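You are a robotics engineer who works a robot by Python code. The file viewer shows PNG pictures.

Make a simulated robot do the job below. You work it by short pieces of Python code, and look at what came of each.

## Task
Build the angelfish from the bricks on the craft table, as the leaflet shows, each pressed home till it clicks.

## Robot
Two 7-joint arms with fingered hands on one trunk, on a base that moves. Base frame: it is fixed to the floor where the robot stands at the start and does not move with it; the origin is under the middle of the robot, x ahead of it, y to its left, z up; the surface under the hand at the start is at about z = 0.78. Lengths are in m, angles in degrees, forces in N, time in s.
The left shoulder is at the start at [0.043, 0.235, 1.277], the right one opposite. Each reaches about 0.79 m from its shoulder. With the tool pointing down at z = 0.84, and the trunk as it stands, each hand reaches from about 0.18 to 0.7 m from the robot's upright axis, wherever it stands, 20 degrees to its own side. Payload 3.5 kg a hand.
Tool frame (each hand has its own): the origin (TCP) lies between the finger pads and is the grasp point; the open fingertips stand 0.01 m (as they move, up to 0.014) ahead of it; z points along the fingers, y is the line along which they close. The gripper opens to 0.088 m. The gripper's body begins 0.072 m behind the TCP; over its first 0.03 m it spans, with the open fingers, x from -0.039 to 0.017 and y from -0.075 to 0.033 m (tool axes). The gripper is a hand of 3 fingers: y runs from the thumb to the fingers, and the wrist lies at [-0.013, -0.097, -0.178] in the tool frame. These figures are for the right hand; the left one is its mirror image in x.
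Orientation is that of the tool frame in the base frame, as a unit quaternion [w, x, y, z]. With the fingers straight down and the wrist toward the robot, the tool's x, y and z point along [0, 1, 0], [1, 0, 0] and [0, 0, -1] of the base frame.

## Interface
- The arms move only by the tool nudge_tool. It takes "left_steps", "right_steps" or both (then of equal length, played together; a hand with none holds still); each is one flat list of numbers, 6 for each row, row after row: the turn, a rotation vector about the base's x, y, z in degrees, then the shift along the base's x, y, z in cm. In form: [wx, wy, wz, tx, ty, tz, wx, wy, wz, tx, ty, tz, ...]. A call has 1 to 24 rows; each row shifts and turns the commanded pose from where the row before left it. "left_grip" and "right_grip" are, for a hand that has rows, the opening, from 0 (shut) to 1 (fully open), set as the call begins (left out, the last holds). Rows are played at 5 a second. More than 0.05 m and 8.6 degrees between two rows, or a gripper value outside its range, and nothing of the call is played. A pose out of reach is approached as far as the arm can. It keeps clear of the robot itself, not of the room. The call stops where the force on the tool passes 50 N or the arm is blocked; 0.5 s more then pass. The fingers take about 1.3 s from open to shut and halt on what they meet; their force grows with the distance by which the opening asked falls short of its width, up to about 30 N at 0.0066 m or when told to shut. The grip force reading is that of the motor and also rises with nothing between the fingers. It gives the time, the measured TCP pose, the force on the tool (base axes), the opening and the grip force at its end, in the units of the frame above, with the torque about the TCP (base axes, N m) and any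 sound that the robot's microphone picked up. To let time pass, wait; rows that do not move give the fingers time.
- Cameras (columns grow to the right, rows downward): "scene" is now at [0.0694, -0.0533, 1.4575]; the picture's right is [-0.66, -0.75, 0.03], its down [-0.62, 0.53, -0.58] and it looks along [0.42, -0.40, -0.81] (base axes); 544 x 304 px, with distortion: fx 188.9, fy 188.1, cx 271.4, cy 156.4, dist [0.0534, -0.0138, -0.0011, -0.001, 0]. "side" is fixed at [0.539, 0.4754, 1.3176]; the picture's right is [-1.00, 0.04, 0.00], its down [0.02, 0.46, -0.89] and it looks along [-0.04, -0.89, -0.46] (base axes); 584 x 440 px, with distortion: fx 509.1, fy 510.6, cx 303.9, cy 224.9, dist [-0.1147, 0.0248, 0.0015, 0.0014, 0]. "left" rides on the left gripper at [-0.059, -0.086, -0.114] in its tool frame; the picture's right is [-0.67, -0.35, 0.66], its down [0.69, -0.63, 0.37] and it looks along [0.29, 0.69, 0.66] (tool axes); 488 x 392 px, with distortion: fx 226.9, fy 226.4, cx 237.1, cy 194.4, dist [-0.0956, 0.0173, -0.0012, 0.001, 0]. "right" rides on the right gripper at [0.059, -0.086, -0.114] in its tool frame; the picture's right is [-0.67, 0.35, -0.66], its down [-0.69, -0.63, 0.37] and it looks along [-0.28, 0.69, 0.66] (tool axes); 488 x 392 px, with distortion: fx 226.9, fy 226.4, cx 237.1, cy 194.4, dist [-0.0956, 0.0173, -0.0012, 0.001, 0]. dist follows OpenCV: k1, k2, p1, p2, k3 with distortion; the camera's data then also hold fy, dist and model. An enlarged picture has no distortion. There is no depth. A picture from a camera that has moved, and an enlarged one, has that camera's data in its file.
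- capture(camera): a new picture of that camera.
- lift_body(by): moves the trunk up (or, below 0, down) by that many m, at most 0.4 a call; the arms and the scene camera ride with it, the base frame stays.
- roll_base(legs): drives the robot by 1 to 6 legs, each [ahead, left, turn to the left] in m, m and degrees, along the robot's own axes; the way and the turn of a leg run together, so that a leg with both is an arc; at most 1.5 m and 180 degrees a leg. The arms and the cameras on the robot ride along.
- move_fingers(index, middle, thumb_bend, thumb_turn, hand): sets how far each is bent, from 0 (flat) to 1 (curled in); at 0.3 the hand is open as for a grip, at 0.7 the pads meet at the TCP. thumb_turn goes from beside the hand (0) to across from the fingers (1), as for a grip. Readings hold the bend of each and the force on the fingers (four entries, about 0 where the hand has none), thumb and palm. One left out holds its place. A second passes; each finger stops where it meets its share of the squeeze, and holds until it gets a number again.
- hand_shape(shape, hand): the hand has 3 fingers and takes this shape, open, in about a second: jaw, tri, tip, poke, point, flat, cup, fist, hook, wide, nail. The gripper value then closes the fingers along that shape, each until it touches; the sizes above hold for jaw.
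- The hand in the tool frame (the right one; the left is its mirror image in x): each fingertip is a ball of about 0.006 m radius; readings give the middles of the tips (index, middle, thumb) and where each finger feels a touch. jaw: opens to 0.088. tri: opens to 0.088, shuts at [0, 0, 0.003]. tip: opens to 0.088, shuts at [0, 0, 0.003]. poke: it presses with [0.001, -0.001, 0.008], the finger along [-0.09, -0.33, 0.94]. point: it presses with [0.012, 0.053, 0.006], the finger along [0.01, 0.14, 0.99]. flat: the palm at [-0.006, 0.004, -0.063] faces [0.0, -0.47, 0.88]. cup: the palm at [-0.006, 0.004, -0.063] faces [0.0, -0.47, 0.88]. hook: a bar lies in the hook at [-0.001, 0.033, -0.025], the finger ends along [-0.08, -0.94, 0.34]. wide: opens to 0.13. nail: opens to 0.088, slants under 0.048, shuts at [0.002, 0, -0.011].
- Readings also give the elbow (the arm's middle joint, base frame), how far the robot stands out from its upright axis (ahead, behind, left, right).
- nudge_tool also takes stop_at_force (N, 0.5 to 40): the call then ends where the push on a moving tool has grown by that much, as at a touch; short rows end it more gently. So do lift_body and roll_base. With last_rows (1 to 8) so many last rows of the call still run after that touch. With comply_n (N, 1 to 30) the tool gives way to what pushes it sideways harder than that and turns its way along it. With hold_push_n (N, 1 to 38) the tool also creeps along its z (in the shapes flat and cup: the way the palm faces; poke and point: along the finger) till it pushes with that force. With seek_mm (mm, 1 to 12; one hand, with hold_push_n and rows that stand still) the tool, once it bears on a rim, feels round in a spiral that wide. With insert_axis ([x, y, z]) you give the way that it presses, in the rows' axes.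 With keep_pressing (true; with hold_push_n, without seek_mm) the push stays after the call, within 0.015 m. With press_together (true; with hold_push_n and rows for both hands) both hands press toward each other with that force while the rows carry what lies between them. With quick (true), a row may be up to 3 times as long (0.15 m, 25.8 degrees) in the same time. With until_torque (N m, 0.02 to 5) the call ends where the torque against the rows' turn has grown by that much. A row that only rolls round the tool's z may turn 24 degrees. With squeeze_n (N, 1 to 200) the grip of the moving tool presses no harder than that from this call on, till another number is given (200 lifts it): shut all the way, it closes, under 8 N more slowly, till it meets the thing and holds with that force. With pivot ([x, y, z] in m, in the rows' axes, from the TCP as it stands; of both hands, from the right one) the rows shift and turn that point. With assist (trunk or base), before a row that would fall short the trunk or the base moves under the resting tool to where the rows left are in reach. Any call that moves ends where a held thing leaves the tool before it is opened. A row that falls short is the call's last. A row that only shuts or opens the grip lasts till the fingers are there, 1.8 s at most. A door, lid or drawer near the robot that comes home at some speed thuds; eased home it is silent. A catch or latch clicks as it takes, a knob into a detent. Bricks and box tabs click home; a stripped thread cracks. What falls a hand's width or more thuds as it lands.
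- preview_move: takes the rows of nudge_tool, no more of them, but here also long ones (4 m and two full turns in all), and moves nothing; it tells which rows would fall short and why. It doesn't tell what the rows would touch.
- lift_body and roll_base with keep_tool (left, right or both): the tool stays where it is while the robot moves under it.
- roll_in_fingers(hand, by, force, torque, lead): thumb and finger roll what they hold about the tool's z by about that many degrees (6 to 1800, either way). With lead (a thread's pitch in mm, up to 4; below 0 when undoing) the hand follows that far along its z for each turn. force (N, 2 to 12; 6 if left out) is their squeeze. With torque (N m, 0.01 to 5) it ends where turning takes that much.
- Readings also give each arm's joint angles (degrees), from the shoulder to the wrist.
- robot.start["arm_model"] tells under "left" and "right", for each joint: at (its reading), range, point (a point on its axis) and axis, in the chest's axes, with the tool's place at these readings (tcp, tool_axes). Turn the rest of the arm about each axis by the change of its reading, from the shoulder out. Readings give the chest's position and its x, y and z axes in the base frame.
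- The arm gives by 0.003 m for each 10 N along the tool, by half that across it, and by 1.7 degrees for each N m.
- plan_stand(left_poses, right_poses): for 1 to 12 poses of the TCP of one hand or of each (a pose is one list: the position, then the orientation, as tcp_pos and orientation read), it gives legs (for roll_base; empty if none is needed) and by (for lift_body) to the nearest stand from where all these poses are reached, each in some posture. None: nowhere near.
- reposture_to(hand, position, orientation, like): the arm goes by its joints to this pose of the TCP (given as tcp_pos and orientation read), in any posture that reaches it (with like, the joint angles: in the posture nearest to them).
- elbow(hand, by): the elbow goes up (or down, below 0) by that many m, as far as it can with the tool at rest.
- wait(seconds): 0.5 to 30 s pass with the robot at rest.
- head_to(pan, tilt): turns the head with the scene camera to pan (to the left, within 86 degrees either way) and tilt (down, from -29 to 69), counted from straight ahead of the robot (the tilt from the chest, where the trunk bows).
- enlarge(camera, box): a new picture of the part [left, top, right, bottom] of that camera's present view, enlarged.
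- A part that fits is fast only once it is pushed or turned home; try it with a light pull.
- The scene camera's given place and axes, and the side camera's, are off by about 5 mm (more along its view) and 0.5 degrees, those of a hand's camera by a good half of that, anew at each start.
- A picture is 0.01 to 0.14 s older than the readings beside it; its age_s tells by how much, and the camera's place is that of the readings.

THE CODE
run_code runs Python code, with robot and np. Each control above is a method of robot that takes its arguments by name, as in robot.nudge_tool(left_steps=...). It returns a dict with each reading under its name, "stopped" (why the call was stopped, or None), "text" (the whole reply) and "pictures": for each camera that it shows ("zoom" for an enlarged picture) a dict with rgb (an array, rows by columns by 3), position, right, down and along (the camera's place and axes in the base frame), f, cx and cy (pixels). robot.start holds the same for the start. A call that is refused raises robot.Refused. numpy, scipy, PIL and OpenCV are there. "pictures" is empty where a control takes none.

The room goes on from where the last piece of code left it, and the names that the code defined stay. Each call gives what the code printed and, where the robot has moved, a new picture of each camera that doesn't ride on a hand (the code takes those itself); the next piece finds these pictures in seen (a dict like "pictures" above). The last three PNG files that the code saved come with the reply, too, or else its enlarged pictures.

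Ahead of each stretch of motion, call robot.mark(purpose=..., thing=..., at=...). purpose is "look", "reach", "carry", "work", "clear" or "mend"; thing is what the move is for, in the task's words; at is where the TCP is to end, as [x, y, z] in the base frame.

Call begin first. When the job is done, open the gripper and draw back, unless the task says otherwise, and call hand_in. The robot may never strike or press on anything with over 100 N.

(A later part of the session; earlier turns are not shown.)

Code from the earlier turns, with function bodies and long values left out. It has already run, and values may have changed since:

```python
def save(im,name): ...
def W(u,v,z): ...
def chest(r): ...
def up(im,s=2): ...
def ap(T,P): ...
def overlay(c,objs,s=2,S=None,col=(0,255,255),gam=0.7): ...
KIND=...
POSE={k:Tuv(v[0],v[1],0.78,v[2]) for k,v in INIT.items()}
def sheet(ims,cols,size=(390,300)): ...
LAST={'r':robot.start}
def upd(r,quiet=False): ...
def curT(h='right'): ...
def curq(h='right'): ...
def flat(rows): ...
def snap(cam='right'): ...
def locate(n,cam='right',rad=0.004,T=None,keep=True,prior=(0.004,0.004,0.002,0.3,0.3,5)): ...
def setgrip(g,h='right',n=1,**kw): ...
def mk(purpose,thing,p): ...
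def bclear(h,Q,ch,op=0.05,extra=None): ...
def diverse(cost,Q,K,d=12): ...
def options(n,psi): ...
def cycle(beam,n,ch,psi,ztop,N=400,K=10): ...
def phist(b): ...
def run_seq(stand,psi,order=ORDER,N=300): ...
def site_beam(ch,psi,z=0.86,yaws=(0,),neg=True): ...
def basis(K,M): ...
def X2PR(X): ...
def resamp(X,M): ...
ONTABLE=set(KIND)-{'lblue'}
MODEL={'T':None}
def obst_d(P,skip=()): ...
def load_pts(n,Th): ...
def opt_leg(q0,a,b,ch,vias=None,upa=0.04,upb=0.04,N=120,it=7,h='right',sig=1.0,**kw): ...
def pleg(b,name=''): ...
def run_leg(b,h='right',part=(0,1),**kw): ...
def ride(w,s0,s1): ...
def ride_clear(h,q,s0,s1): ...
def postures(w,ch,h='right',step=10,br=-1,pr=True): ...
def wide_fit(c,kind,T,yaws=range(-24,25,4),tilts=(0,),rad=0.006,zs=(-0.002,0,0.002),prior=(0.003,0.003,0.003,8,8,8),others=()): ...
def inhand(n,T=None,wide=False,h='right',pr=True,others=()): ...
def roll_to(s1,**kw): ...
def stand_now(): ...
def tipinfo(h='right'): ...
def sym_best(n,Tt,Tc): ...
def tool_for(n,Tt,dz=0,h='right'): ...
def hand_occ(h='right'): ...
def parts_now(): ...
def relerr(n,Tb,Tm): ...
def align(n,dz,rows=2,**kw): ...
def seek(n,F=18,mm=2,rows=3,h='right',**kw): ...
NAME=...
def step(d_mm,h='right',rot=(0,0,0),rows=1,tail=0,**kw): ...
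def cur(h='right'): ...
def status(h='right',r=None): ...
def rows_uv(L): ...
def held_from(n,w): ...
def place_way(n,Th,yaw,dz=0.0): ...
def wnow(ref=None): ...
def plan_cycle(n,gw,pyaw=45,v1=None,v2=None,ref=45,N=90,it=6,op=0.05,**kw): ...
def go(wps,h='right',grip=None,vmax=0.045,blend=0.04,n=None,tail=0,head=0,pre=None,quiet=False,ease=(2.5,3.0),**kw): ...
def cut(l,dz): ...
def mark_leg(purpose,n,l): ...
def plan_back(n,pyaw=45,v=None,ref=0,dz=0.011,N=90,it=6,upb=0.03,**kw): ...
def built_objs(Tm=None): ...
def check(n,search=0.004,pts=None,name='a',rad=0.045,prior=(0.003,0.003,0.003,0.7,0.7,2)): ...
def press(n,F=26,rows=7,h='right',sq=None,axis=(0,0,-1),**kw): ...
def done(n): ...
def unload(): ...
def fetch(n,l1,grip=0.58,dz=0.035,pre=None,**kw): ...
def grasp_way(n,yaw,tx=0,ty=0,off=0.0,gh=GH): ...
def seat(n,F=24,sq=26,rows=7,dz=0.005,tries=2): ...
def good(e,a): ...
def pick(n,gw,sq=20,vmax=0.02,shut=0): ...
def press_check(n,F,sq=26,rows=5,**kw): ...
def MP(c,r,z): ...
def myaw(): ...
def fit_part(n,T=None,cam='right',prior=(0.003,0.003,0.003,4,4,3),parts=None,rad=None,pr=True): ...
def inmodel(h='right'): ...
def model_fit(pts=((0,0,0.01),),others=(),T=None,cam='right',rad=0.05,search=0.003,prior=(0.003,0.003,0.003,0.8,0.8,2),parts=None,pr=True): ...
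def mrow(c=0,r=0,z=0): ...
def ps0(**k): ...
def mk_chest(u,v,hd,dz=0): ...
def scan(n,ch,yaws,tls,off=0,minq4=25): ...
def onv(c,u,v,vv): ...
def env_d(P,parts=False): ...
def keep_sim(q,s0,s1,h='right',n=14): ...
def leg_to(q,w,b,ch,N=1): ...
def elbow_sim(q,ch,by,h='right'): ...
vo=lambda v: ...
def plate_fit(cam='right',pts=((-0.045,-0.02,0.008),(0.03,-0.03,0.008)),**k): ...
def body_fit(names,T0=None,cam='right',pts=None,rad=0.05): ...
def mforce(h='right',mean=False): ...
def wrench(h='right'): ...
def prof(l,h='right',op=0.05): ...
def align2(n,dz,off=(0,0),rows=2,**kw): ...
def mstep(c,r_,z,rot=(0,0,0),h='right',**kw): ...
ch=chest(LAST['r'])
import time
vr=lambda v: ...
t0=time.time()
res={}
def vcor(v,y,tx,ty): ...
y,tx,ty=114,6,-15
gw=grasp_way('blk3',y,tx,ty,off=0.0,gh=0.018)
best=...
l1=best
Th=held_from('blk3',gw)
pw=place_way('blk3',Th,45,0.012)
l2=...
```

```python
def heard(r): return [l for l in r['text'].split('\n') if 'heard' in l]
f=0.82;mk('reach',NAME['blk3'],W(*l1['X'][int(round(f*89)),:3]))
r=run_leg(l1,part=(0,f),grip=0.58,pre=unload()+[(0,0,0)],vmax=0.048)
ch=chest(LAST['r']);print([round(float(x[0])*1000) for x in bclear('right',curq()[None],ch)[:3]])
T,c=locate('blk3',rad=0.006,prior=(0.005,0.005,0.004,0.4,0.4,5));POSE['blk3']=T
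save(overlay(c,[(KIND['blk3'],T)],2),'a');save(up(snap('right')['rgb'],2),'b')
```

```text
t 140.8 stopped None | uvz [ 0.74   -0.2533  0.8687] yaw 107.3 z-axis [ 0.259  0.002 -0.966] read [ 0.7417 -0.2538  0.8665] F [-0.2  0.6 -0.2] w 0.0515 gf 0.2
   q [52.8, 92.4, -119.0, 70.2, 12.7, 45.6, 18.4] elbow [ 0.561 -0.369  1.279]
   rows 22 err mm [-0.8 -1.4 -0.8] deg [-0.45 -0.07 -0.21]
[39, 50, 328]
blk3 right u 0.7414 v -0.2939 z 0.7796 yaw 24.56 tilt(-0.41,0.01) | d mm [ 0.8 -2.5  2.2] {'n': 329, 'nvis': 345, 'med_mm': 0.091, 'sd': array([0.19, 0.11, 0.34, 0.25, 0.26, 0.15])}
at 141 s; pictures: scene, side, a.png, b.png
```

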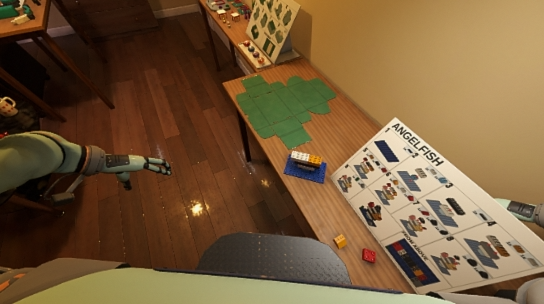

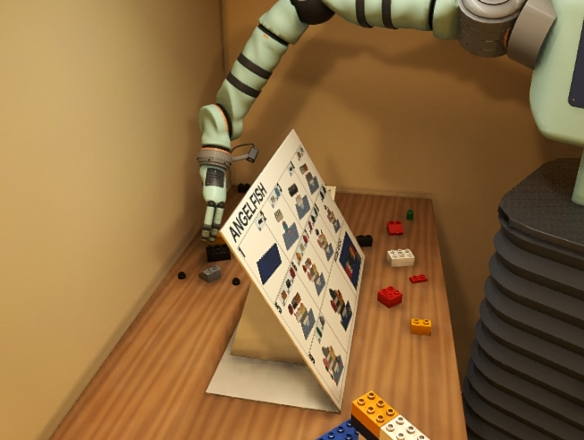

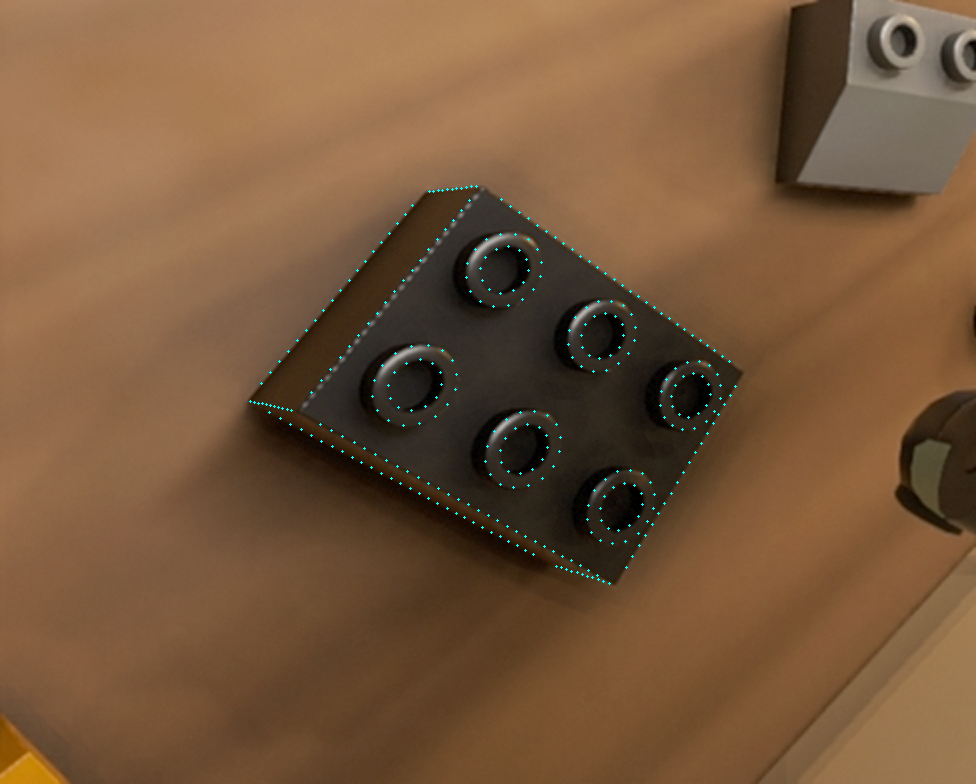

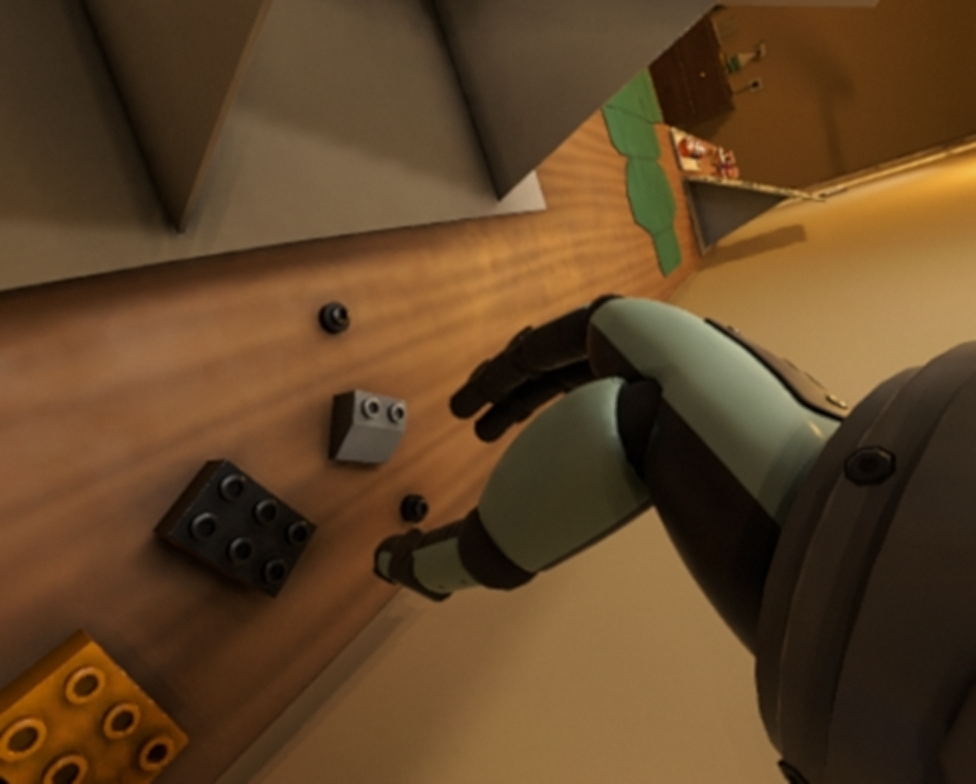

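```python
ims=[]
for n in ('grey','rp1','rp2','orB'):
    try:
        T,c=locate(n,rad=0.005,prior=(0.005,0.005,0.002,0.3,0.3,5));POSE[n]=T;ims.append(overlay(c,[(KIND[n],T)],1))
    except Exception as e: print(n,e)
save(sheet(ims,2,(488,392)),'b')
gw=grasp_way('blk3',114,6,-15,off=0.0,gh=0.018)
l=opt_leg(curq(),wnow(110),gw,ch,vias=[[0.741,-0.28,0.85]],upa=0,upb=0.035,skip=('blk3',),N=100,it=5,op=0.05,endm=0.01);pleg(l)
if l['info'][0]>20 and l['info'][1]>15 and l['info'][5]<1:
    mark_leg('reach','blk3',l);r=run_leg(l,vmax=0.028)
    T,c=locate('blk3',rad=0.003,prior=(0.004,0.004,0.004,0.4,0.4,5));POSE['blk3']=T;pt=ap(np.linalg.inv(curT()),T[:3,3])*1000;print('in tool',pt.round(1),'expected',(held_from('blk3',gw)[:3,3]*1000).round(1));save(overlay(c,[(KIND['blk3'],T)],2),'a')
    print('TCP over table',(cur()[0][2]-T[2,3])*1000)
```

```text
grey right u 0.7353 v -0.2197 z 0.7800 yaw -34.04 tilt(-0.17,-0.13) | d mm [ 1.4 -0.9  0.7] {'n': 210, 'nvis': 211, 'med_mm': 0.057, 'sd': array([0.09, 0.34, 0.41, 0.21, 0.21, 0.22])}
rp1 right u 0.7890 v -0.2093 z 0.7800 yaw 0.90 tilt(-0.02,-0.02) | d mm [ 1.3 -1.1  0.6] {'n': 57, 'nvis': 59, 'med_mm': 0.089, 'sd': array([0.78, 1.07, 1.38, 0.29, 0.29, 5.  ])}
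rp2 right u 0.6790 v -0.2065 z 0.7796 yaw -2.85 tilt(0.01,-0.01) | d mm [ 1.3 -0.5  0.2] {'n': 70, 'nvis': 72, 'med_mm': 0.1, 'sd': array([0.12, 0.97, 1.24, 0.29, 0.29, 5.  ])}
orB right u 0.7668 v -0.3630 z 0.7802 yaw 6.28 tilt(-0.33,0.08) | d mm [ 1.5 -2.2  1.5] {'n': 243, 'nvis': 244, 'med_mm': 0.119, 'sd': array([0.31, 0.1 , 0.63, 0.24, 0.27, 0.18])}
 cost 0.30 arm/hand/self/joint/err/viol/len [ 31  45 318  28   0   0   9] qend [  37   79 -116   49   16   59    4]
t 143.0 stopped None | uvz [ 0.739  -0.2913  0.797 ] yaw 114.8 z-axis [ 0.277  0.018 -0.961] read [ 0.7379 -0.2914  0.7959] F [-0.5 -0.2  0.5] w 0.0515 gf 0.0
   q [37.1, 79.6, -114.5, 51.0, 15.6, 58.1, 3.5] elbow [ 0.557 -0.355  1.2  ]
   rows 6 err mm [0.8 1.3 0.1] deg [ 0.06 -0.    0.27]
blk3 right u 0.7430 v -0.2936 z 0.7790 yaw 24.28 tilt(-0.28,0.02) | d mm [ 1.6  0.3 -0.5] {'n': 210, 'nvis': 216, 'med_mm': 0.076, 'sd': array([0.26, 0.33, 0.37, 0.27, 0.26, 0.24])}
in tool [ 2.1 -1.9 18.3] expected [ 0.8 -1.1 18.5]
TCP over table 17.93258214300586
at 143 s; pictures: scene, side, b.png, a.png
```

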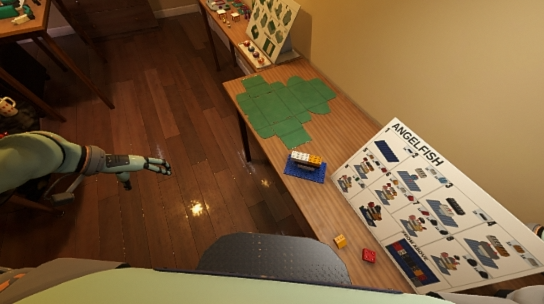

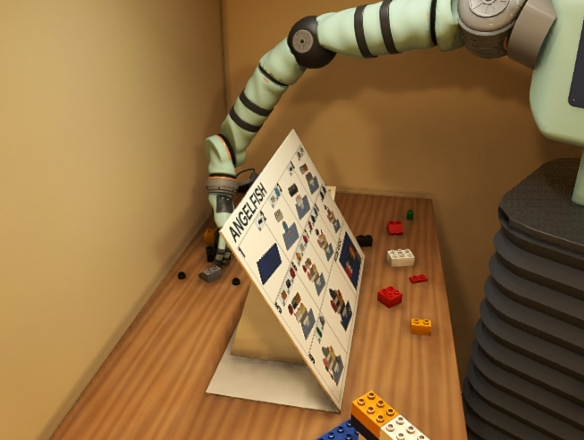

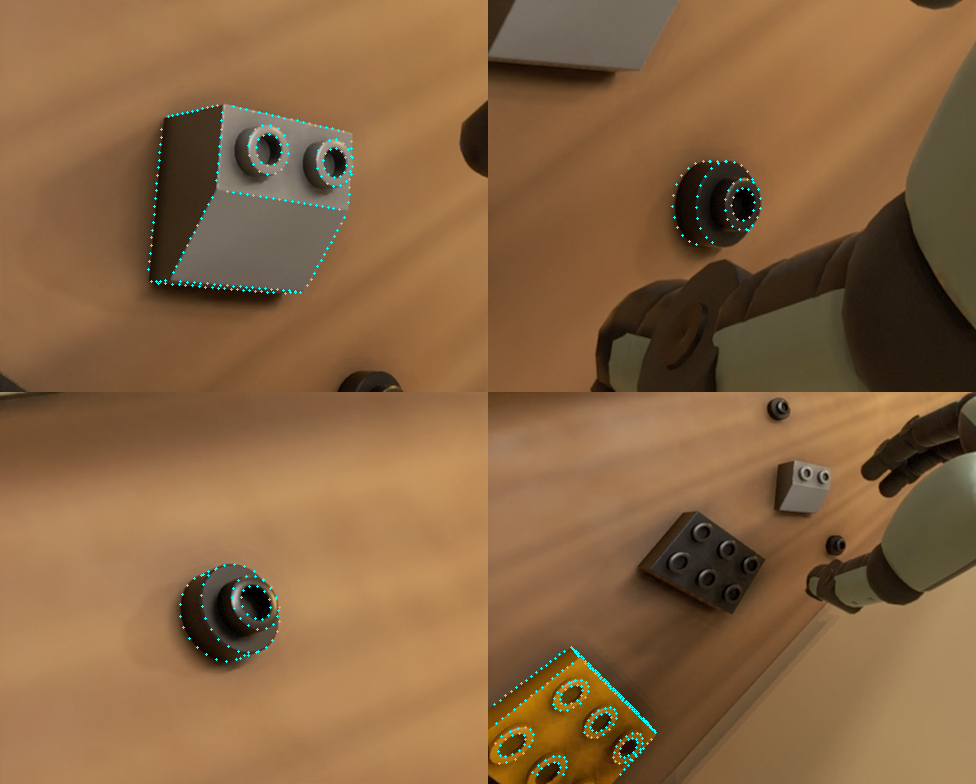

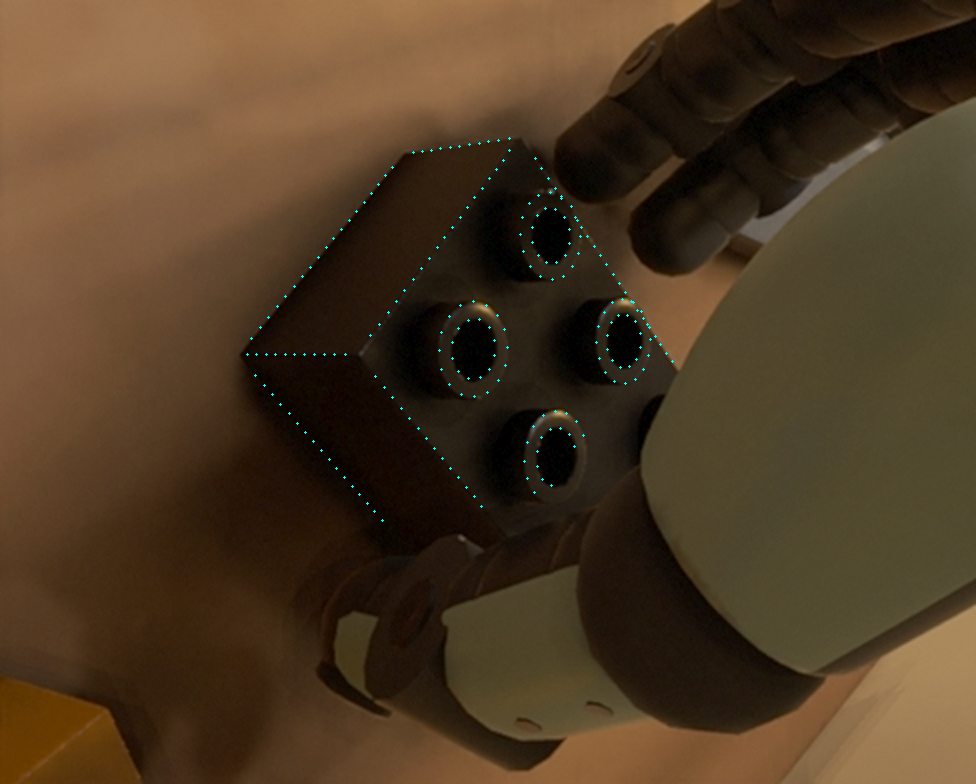

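```python
setgrip(0,squeeze_n=20);ONTABLE.discard('blk3');T,c=inhand('blk3',POSE['blk3']);save(overlay(c,[(KIND['blk3'],T)],2),'a')
best=None
for k in range(2):
    l=plan_back('blk3',v=vcor(-0.292,114,6,-15)[::-1],ref=114,dz=0.012,N=130,it=8,upb=0.035,sig=0.7)
    if best is None or l['cost']<best['cost']: best=l
l2=best;prof(l2,op=0.03)
```

```text
t 144.5 stopped None | uvz [ 0.7391 -0.2915  0.797 ] yaw 114.8 z-axis [ 0.277  0.018 -0.961] read [ 0.7381 -0.2915  0.796 ] F [ 0.1 -0.3 -0.6] w 0.028 gf 19.8
   q [37.1, 79.5, -114.5, 51.0, 15.6, 58.2, 3.5] elbow [ 0.557 -0.355  1.2  ]
   tips [[0.0055, 0.0171, 0.0038], [-0.0091, 0.0182, 0.0021], [-0.0004, -0.0222, 0.0023]] ff [8.0, 3.9, 0.1, 0.0, 12.0, 0.0]
held blk3 u 0.7429 v -0.2936 z 0.7796 yaw 24.50 tilt(-0.66,1.01) in tool mm [ 2.13 -1.67 17.7 ] x-axis [-0.966 -0.006  0.257] z [-0.255 -0.083 -0.963] {'n': 183, 'nvis': 189, 'med_mm': 0.068, 'sd': array([0.3 , 0.44, 0.44, 0.4 , 0.33, 0.27])}
  back  cost 1.31 arm/hand/self/joint/err/viol/len [ 30  27 183  23   1   0  91] qend [  96   24 -121   93   81  -75  132]
  back  cost 1.35 arm/hand/self/joint/err/viol/len [ 30  26 189  24   1   0  95] qend [  93   26 -118   93   80  -79  132]
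0 part 0.00 [  0.74  -0.29   0.8  114.84   5.95 -15.03] [  37   78 -115   49   15   59    4] 30 44 32
2 part 0.10 [  0.74  -0.29   0.82 112.92   5.73 -15.01] [  41   84 -116   56   15   55    7] 32 45 31
4 part 0.16 [  0.74  -0.27   0.84 107.86   5.14 -14.94] [  45   88 -116   63   16   49   13] 36 47 31
6 part 0.20 [  0.74  -0.26   0.86 102.23   4.41 -14.76] [  49   91 -117   69   18   43   19] 41 48 30
8 part 0.24 [  0.75  -0.24   0.87  96.08   3.42 -14.27] [  54   93 -117   73   20   36   27] 46 49 30
10 part 0.27 [  0.75  -0.21   0.89  89.54   2.05 -13.31] [  59   94 -119   77   21   29   36] 49 48 28
12 part 0.30 [  0.76  -0.19   0.9   82.77   0.16 -11.63] [  64   94 -120   80   22   24   45] 50 46 27
14 part 0.35 [ 0.76 -0.15  0.92 75.91 -2.18 -9.23] [  70   93 -122   81   25   18   55] 50 43 25
16 part 0.38 [ 0.77 -0.11  0.93 68.84 -4.61 -6.45] [  75   91 -123   82   28   12   63] 52 37 24
18 part 0.43 [ 0.76 -0.07  0.95 61.72 -6.5  -3.94] [  80   89 -124   84   34    3   72] 61 30 23
20 part 0.46 [ 0.76 -0.02  0.97 55.1  -7.38 -2.29] [  85   85 -124   86   41   -7   79] 73 27 23
22 part 0.51 [ 0.74  0.02  0.99 49.19 -7.46 -1.28] [  90   81 -124   88   48  -18   85] 73 32 23
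24 part 0.54 [ 0.72  0.06  1.   44.37 -6.97 -0.69] [  94   76 -123   89   55  -29   92] 74 44 24
26 part 0.57 [ 0.69  0.1   1.01 41.25 -6.05 -0.32] [  97   71 -122   90   61  -38   97] 78 47 25
28 part 0.61 [ 0.66  0.13  1.02 40.29 -4.89 -0.11] [  98   65 -121   91   65  -44  103] 84 35 26
30 part 0.65 [ 0.62  0.16  1.01 40.83 -3.6  -0.26] [  99   60 -120   92   67  -49  107] 92 49 27
32 part 0.69 [ 0.58  0.17  1.   42.1  -2.25 -0.96] [  99   55 -119   94   69  -53  112] 107 68 28
34 part 0.72 [ 0.54  0.18  0.99 43.44 -0.89 -2.39] [ 100   50 -119   95   70  -57  116] 128 94 28
36 part 0.75 [ 0.5   0.19  0.97 44.44  0.44 -4.61] [ 100   45 -119   96   72  -62  120] 153 119 28
38 part 0.79 [ 0.46  0.18  0.96 45.12  1.7  -7.29] [ 100   40 -119   97   75  -66  124] 178 132 28
40 part 0.82 [  0.43   0.18   0.94  45.55   2.84 -10.11] [  99   35 -120   97   78  -70  128] 199 138 27
42 part 0.87 [  0.41   0.17   0.93  45.84   3.83 -12.79] [  99   30 -120   96   80  -74  130] 216 142 27
44 part 0.94 [  0.39   0.17   0.91  46.02   4.52 -14.67] [  97   25 -121   94   82  -76  132] 224 142 26
at 145 s; pictures: scene, side, a.png
```

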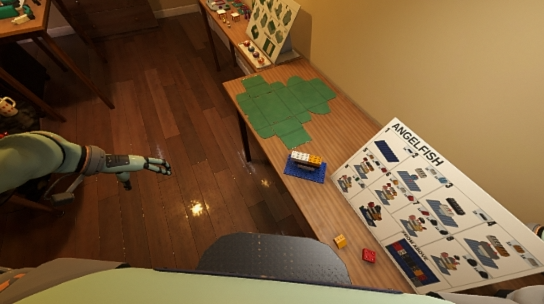

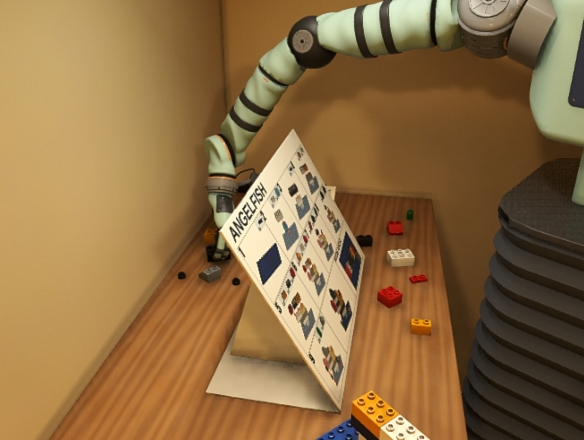

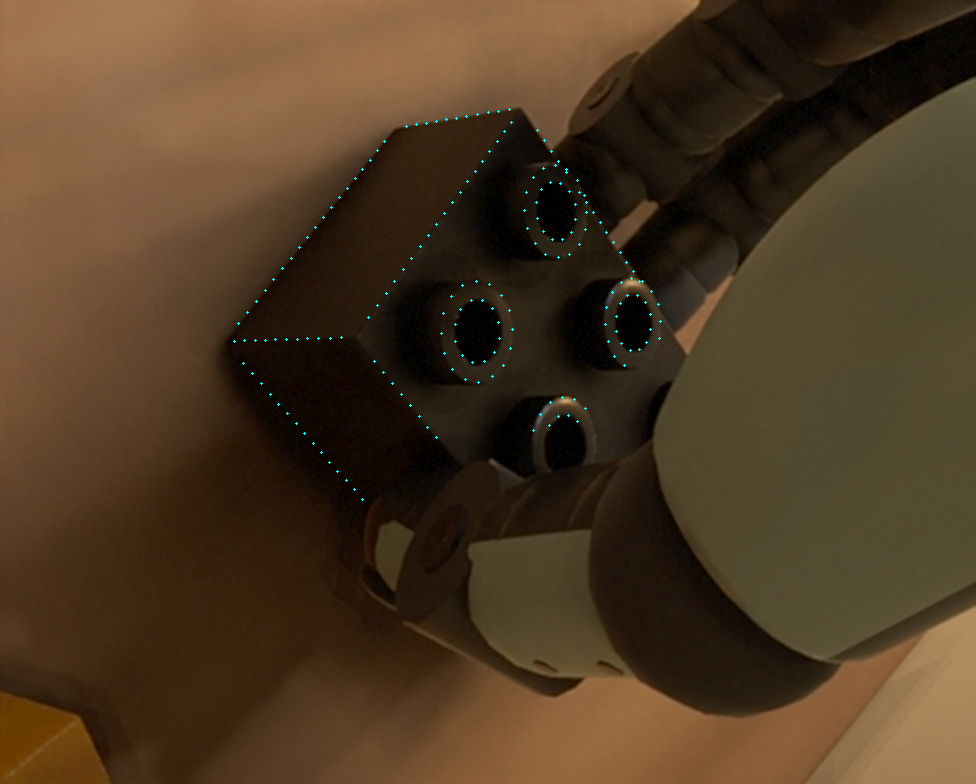

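```python
mark_leg('carry','blk3',l2);r=run_leg(l2,vmax=0.048);e,a=check('blk3')
```

```text
t 149.9 stopped None | uvz [0.3864 0.1666 0.8938] yaw 46.0 z-axis [ 0.132 -0.233 -0.963] read [0.3865 0.1672 0.8897] F [-0.5  0.4 -0.8] w 0.0226 gf 19.6
   q [91.1, 26.2, -115.0, 93.2, 79.1, -81.8, 132.0] elbow [ 0.453 -0.022  1.266]
   rows 22 err mm [-1.5 -1.3  1.2] deg [-0.01 -0.12 -0.07]
held blk3 u 0.3866 v 0.1620 z 0.8759 yaw -43.54 tilt(0.48,1.93) in tool mm [ 1.43 -1.83 18.38] x-axis [-0.971  0.007  0.24 ] z [-0.24  -0.048 -0.97 ] {'n': 180, 'nvis': 184, 'med_mm': 0.118, 'sd': array([0.24, 0.33, 0.35, 0.35, 0.35, 0.24])}
model right u 0.3937 v 0.1569 z 0.7811 yaw -44.55 tilt(-0.18,-0.17) | d mm [ 0.3 -1.8  1.2] {'n': 2861, 'nvis': 3024, 'med_mm': 0.135, 'sd': array([0.03, 0.03, 0.09, 0.03, 0.03, 0.03])}
  >> blk3 off its seat (col,row,up) mm [-0.64 -0.95 11.56] deg [-1.97 -0.98  0.99]
at 150 s; pictures: scene, side, a.png
```

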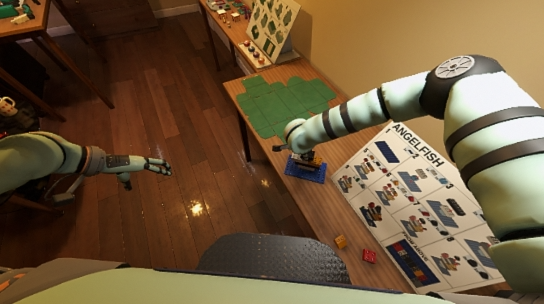

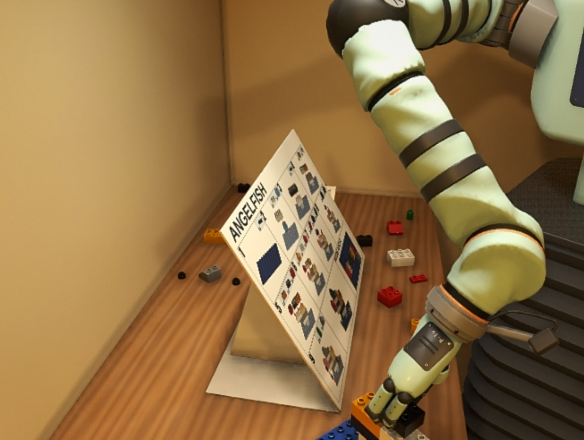

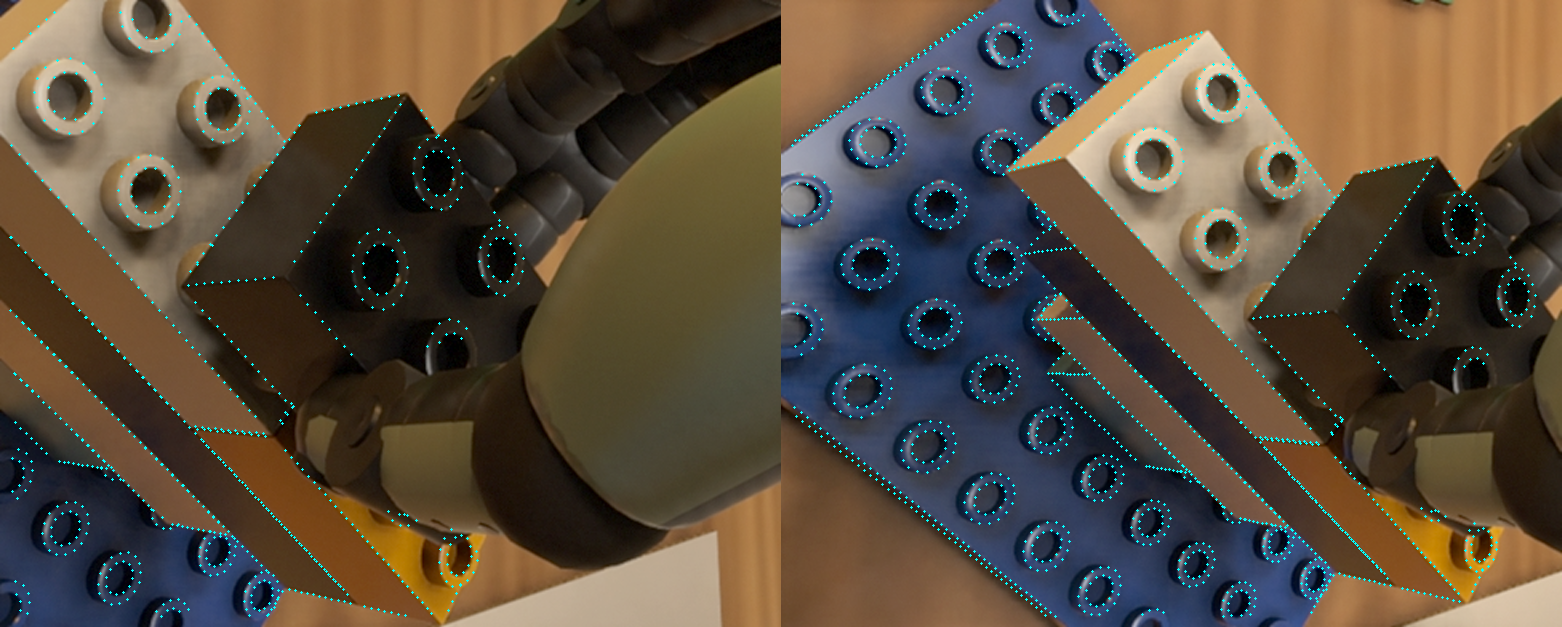

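```python
def seat(n,F=24,sq=26,rows=7,dz=0.0052,off=(0,0),tries=2,**kw):
    for k in range(tries):
        align2(n,dz if k==0 else 0.0048,off,rows=2 if k==0 else 1);e,a=check(n,search=0.0024)
        if good(e-np.r_[off,0],a): break
    else: print('not aligned');return False
    kw.setdefault('comply_n',1)
    r=press(n,F,sq=sq,rows=rows,**kw);wrench();e,a=check(n)
    ok=heard(r)==['heard: click'] and abs(e[2])<0.0008 and np.abs(a[:2]).max()<1.8
    print('SEATED' if ok else 'NOT SURE',heard(r))
    if ok: done(n)
    return ok
seat('blk3',24,26,7)
```

```text
t 150.6 stopped None | uvz [0.3888 0.1669 0.8856] yaw 45.1 z-axis [ 0.141 -0.203 -0.969] read [0.3882 0.1676 0.8848] F [ 1.   0.  -0.1] w 0.0226 gf 19.9
   q [90.3, 25.9, -115.7, 93.3, 76.7, -82.4, 135.7] elbow [ 0.453 -0.025  1.264]
   rows 2 err mm [ 1.4  0.6 -2. ] deg [-0.17 -0.05  0.07]
held blk3 u 0.3890 v 0.1627 z 0.8676 yaw -44.39 tilt(-0.13,0.15) in tool mm [ 1.42 -1.96 18.29] x-axis [-0.971  0.009  0.239] z [-0.239 -0.045 -0.97 ] {'n': 180, 'nvis': 185, 'med_mm': 0.13, 'sd': array([0.25, 0.33, 0.35, 0.36, 0.36, 0.24])}
model right u 0.3940 v 0.1574 z 0.7791 yaw -44.44 tilt(-0.20,-0.10) | d mm [ 0.3  0.5 -2. ] {'n': 2915, 'nvis': 3104, 'med_mm': 0.14, 'sd': array([0.03, 0.03, 0.09, 0.03, 0.03, 0.03])}
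  >> blk3 off its seat (col,row,up) mm [0.86 0.68 5.28] deg [-0.23 -0.13  0.04]
t 151.1 stopped None | uvz [0.3879 0.1674 0.8852] yaw 45.1 z-axis [ 0.144 -0.197 -0.97 ] read [0.3866 0.1681 0.8837] F [-0.2 -0.4 -0.3] w 0.0225 gf 20.1
   q [90.2, 25.6, -115.8, 93.3, 76.4, -82.7, 136.4] elbow [ 0.453 -0.021  1.261]
   rows 1 err mm [0.1 0.5 0.1] deg [ 0.1  -0.13  0.05]
held blk3 u 0.3877 v 0.1635 z 0.8672 yaw -43.71 tilt(0.19,0.03) in tool mm [ 1.82 -2.22 18.16] x-axis [-0.97   0.021  0.242] z [-0.243 -0.036 -0.969] {'n': 186, 'nvis': 191, 'med_mm': 0.116, 'sd': array([0.23, 0.33, 0.34, 0.34, 0.36, 0.24])}
model right u 0.3935 v 0.1575 z 0.7791 yaw -44.44 tilt(-0.11,-0.14) | d mm [-0.5  0.1 -0. ] {'n': 2880, 'nvis': 3056, 'med_mm': 0.138, 'sd': array([0.03, 0.03, 0.09, 0.03, 0.03, 0.03])}
  >> blk3 off its seat (col,row,up) mm [-0.45  0.49  4.91] deg [-0.33  0.1   0.73]
t 152.6 stopped None | uvz [0.3864 0.1676 0.8821] yaw 45.1 z-axis [ 0.149 -0.191 -0.97 ] read [0.3848 0.1681 0.8809] F [-0.7  0.1 22.3] w 0.0227 gf 26.6
   q [89.4, 24.9, -115.8, 92.2, 75.6, -82.7, 136.5] elbow [ 0.449 -0.023  1.257]
   t 152.6 tips [[0.0046, 0.0165, 0.0028], [-0.0092, 0.0174, 0.0028], [-0.0022, -0.0213, 0.0019]] ff [17.2, 10.1, 0.0, 0.0, 27.4, 0.0] w 0.0227 gf 26.6
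   mean [-0.82, -0.44, 18.27] torque [0.0, -0.07, -0.03]
   on model F(col,row,z) [  0.6   0.4 -22.3] line at neck joints (col,row) mm [array([-8.4,  6.6]), array([-8. ,  6.9])]
held blk3 u 0.3872 v 0.1631 z 0.8664 yaw -42.36 tilt(-0.62,-0.59) in tool mm [ 0.17 -2.15 16.2 ] x-axis [-0.97   0.044  0.238] z [-0.24  -0.046 -0.97 ] {'n': 176, 'nvis': 179, 'med_mm': 0.126, 'sd': array([0.31, 0.39, 0.39, 0.37, 0.36, 0.29])}
model right u 0.3939 v 0.1568 z 0.7799 yaw -44.48 tilt(-0.10,0.00) | d mm [ 0.3 -0.7  0.8] {'n': 2873, 'nvis': 3018, 'med_mm': 0.14, 'sd': array([0.03, 0.03, 0.09, 0.03, 0.03, 0.03])}
  >> blk3 off its seat (col,row,up) mm [-1.04 -0.04  3.33] deg [0.78 0.03 2.12]
NOT SURE []
at 153 s; pictures: scene, side, a.png
```

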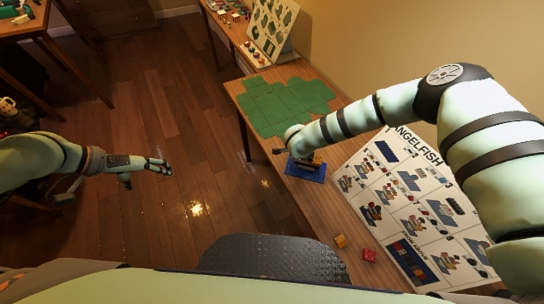

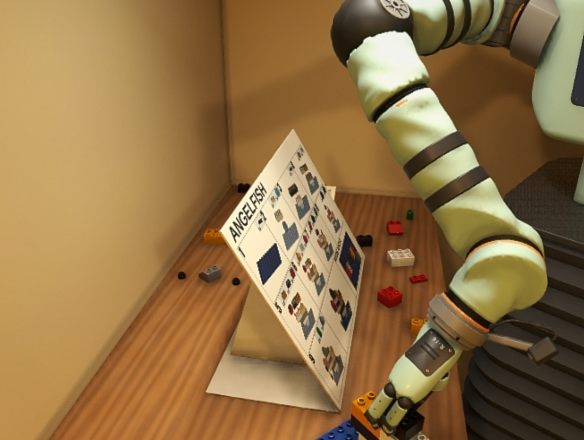

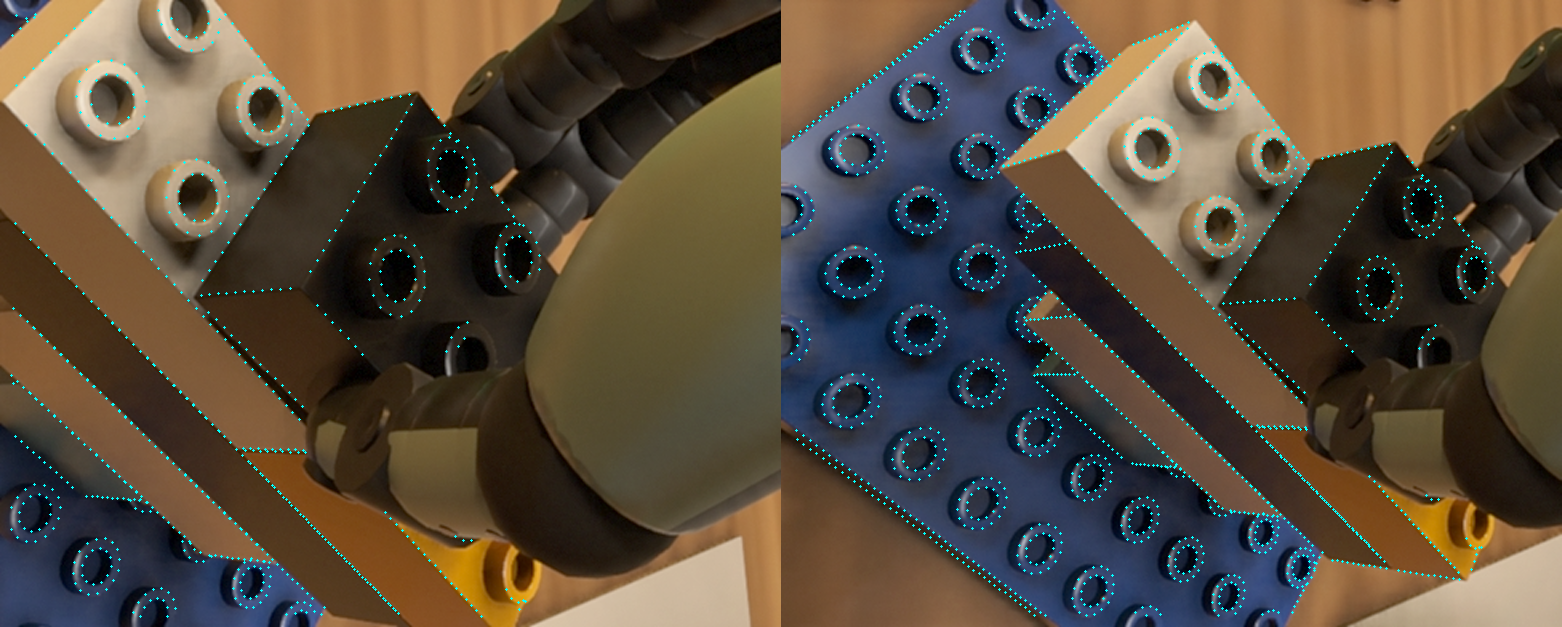

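```python
def mrow_(c,r_,z,rot=(0,0,0)):
    Rm=MODEL['T'][:3,:3];return np.r_[Rm@np.array(rot,float),Rm@np.array([c,r_,z],float)/10]
def mrows(rows,h='right',**kw):
    r=upd(robot.nudge_tool(**{h+'_steps':flat(rows)},**kw));status(h,r);return r
mk('mend',NAME['blk3'],cur()[0])
mrows([mrow_(0,0,6.0),mrow_(0.7,0,0.3,(0,0,-1.7))]);e,a=check('blk3',search=0.0024)
```

```text
t 153.4 stopped None | uvz [0.3867 0.169  0.882 ] yaw 43.6 z-axis [ 0.14  -0.196 -0.971] read [0.3858 0.1698 0.8825] F [-0.5  1.3 10.4] w 0.022 gf 26.3
   q [89.6, 25.0, -115.5, 92.2, 77.0, -83.5, 137.5] elbow [ 0.45  -0.023  1.259]
held blk3 u 0.3871 v 0.1646 z 0.8655 yaw -42.82 tilt(-0.27,-0.26) in tool mm [ 0.63 -2.17 16.91] x-axis [-0.97   0.063  0.235] z [-0.238 -0.041 -0.97 ] {'n': 179, 'nvis': 182, 'med_mm': 0.121, 'sd': array([0.27, 0.4 , 0.4 , 0.37, 0.37, 0.29])}
model right u 0.3937 v 0.1581 z 0.7787 yaw -44.47 tilt(0.07,0.10) | d mm [-0.2  1.4 -1.2] {'n': 2888, 'nvis': 3076, 'med_mm': 0.135, 'sd': array([0.04, 0.03, 0.09, 0.03, 0.03, 0.03])}
  >> blk3 off its seat (col,row,up) mm [-1.22 -0.16  3.58] deg [0.5  0.   1.65]
at 153 s; pictures: scene, side, a.png
```

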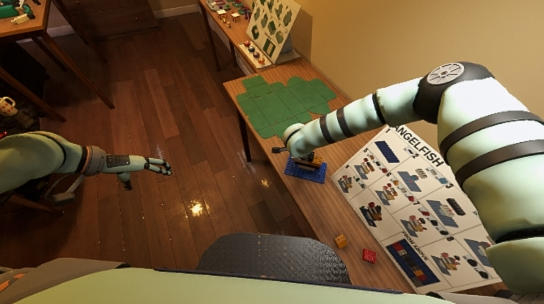

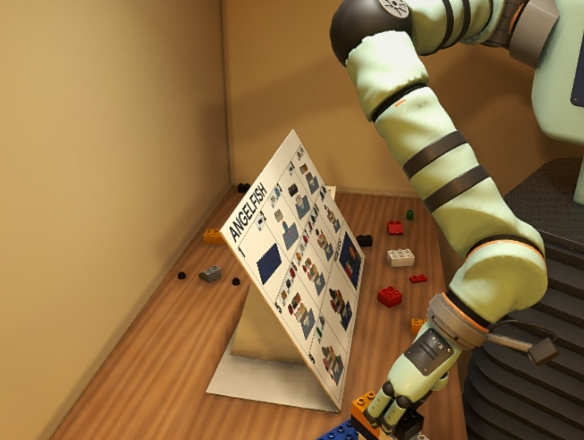

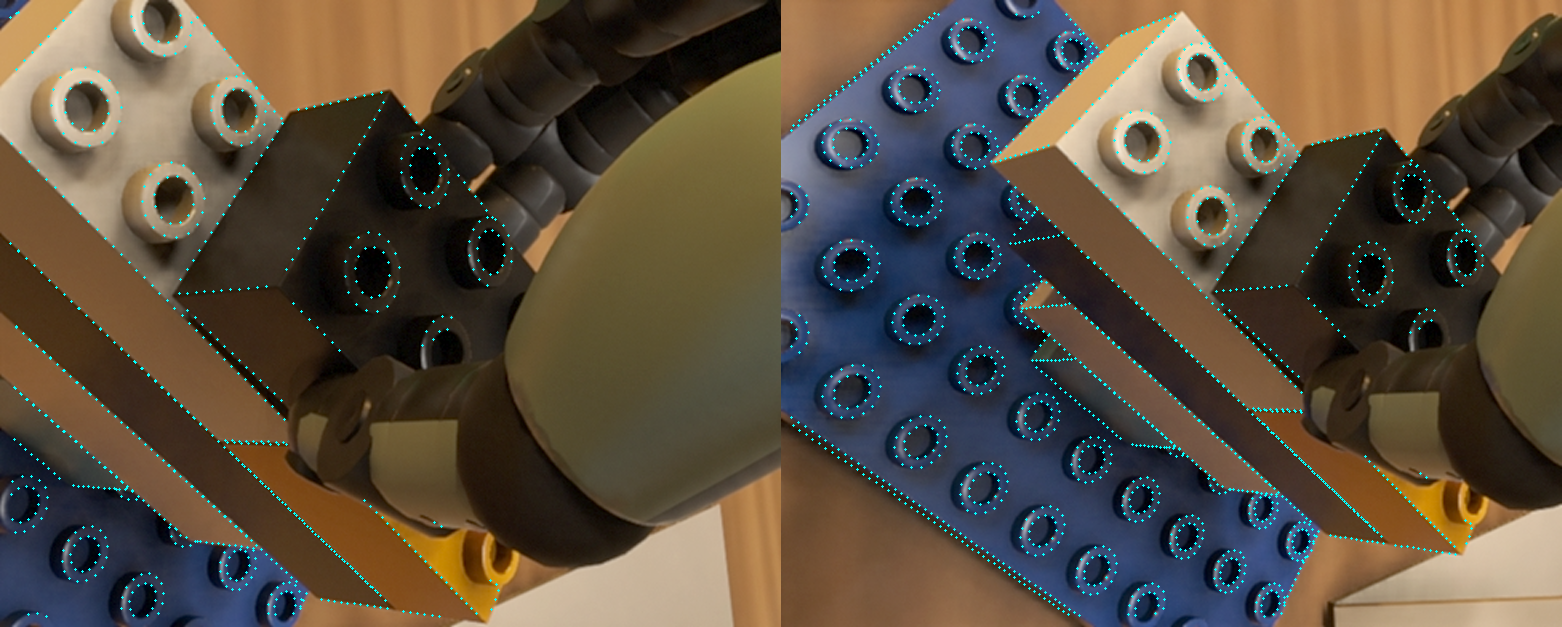

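```python
mrows([mrow_(0,0,4.0),mrow_(0.3,0,1.3)]);e,a=check('blk3',search=0.0024)
```

```text
t 154.0 stopped None | uvz [0.3885 0.1657 0.8834] yaw 43.5 z-axis [ 0.136 -0.198 -0.971] read [0.3871 0.1665 0.8826] F [-0.8 -0.1 -0.8] w 0.0217 gf 26.1
   q [89.9, 25.4, -115.5, 93.0, 77.3, -83.7, 137.7] elbow [ 0.454 -0.022  1.259]
held blk3 u 0.3884 v 0.1614 z 0.8662 yaw -44.66 tilt(0.02,0.98) in tool mm [ 1.15 -2.39 17.52] x-axis [-0.974  0.032  0.225] z [-0.226 -0.026 -0.974] {'n': 182, 'nvis': 187, 'med_mm': 0.103, 'sd': array([0.29, 0.33, 0.37, 0.35, 0.35, 0.28])}
model right u 0.3943 v 0.1570 z 0.7788 yaw -44.50 tilt(0.09,-0.00) | d mm [ 0.6 -1.2  0. ] {'n': 2865, 'nvis': 3032, 'med_mm': 0.138, 'sd': array([0.03, 0.03, 0.09, 0.03, 0.03, 0.03])}
  >> blk3 off its seat (col,row,up) mm [ 0.58 -1.07  4.27] deg [-0.65 -0.74 -0.16]
at 154 s; pictures: scene, side, a.png
```

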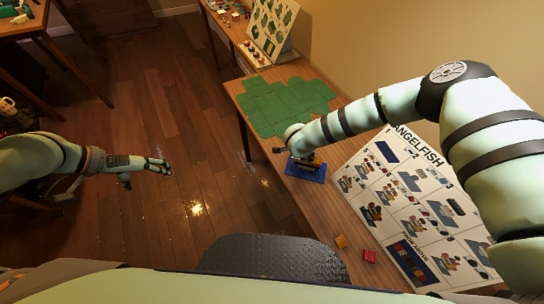

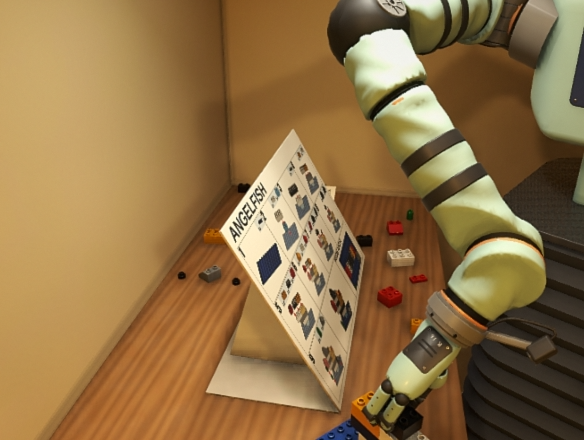

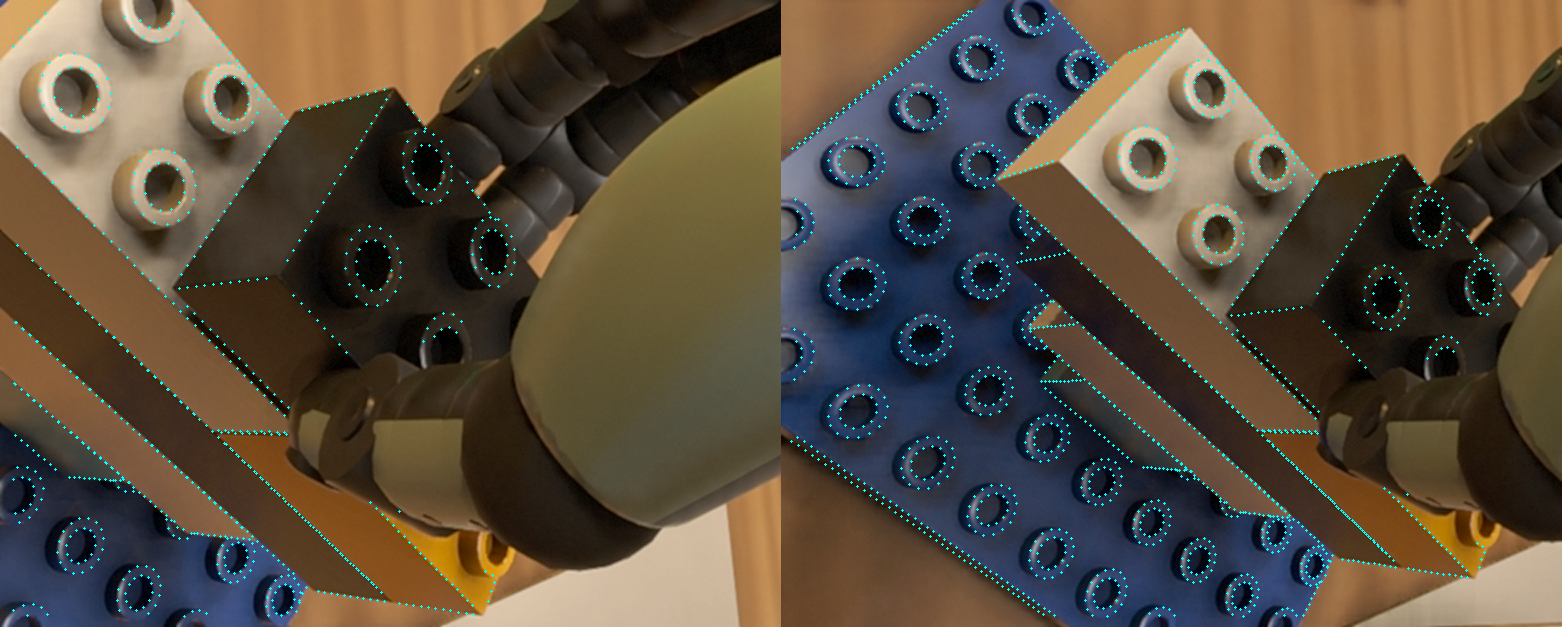

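```python
mk('carry',NAME['blk3'],cur()[0])
mrows([mrow_(-0.3,0.9,-0.3)]);e,a=check('blk3',search=0.0024)
if np.linalg.norm(e[:2])<0.0007 and abs(a[2])<1.0:
    r=press('blk3',24,rows=7,comply_n=1);wrench();e,a=check('blk3');print(heard(r))
```

```text
t 154.5 stopped None | uvz [0.3877 0.1669 0.8833] yaw 43.4 z-axis [ 0.138 -0.199 -0.97 ] read [0.3884 0.168  0.8831] F [ 0.9 -0.2  0.7] w 0.0222 gf 26.4
   q [89.9, 25.4, -115.5, 92.7, 77.3, -83.6, 137.5] elbow [ 0.451 -0.021  1.261]
held blk3 u 0.3874 v 0.1626 z 0.8662 yaw -45.36 tilt(-0.26,0.86) in tool mm [ 1.21 -2.53 17.39] x-axis [-0.974  0.021  0.225] z [-0.225 -0.031 -0.974] {'n': 183, 'nvis': 187, 'med_mm': 0.117, 'sd': array([0.24, 0.34, 0.34, 0.34, 0.36, 0.24])}
model right u 0.3931 v 0.1576 z 0.7788 yaw -44.48 tilt(0.01,-0.01) | d mm [-1.2  0.6  0. ] {'n': 2851, 'nvis': 3027, 'med_mm': 0.135, 'sd': array([0.04, 0.03, 0.09, 0.03, 0.03, 0.03])}
  >> blk3 off its seat (col,row,up) mm [ 0.44 -0.4   4.26] deg [-0.42 -0.81 -0.88]
t 156.1 stopped None | uvz [0.3864 0.1677 0.8766] yaw 43.4 z-axis [ 0.144 -0.197 -0.97 ] read [0.3862 0.1681 0.8763] F [ 0.8 -1.3 22.6] w 0.0218 gf 25.6
   q [88.7, 24.4, -115.5, 90.8, 76.4, -83.3, 137.2] elbow [ 0.449 -0.022  1.25 ]
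   >> heard: click
   t 156.1 tips [[0.0042, 0.0158, 0.0025], [-0.0097, 0.0173, 0.0029], [-0.0033, -0.0215, 0.0018]] ff [16.5, 10.2, 0.1, 0.0, 27.2, 0.1] w 0.0218 gf 25.6
   mean [0.68, -0.61, 15.71] torque [-0.04, -0.08, -0.05]
   on model F(col,row,z) [ -1.4   0.4 -22.6] line at neck joints (col,row) mm [array([-13. ,   5.6]), array([-14.2,   5.9])]
held blk3 u 0.3870 v 0.1626 z 0.8614 yaw -44.35 tilt(-0.27,0.01) in tool mm [-0.31 -2.52 15.83] x-axis [-0.971  0.038  0.237] z [-0.239 -0.035 -0.97 ] {'n': 166, 'nvis': 172, 'med_mm': 0.117, 'sd': array([0.26, 0.43, 0.41, 0.37, 0.38, 0.32])}
model right u 0.3923 v 0.1567 z 0.7789 yaw -44.45 tilt(-0.26,0.24) | d mm [-0.7 -0.9  0.1] {'n': 2833, 'nvis': 2992, 'med_mm': 0.146, 'sd': array([0.04, 0.03, 0.09, 0.03, 0.03, 0.03])}
  >> blk3 off its seat (col,row,up) mm [ 0.56  0.5  -0.58] deg [0.17 0.15 0.1 ]
['heard: click']
at 156 s; pictures: scene, side, a.png
```

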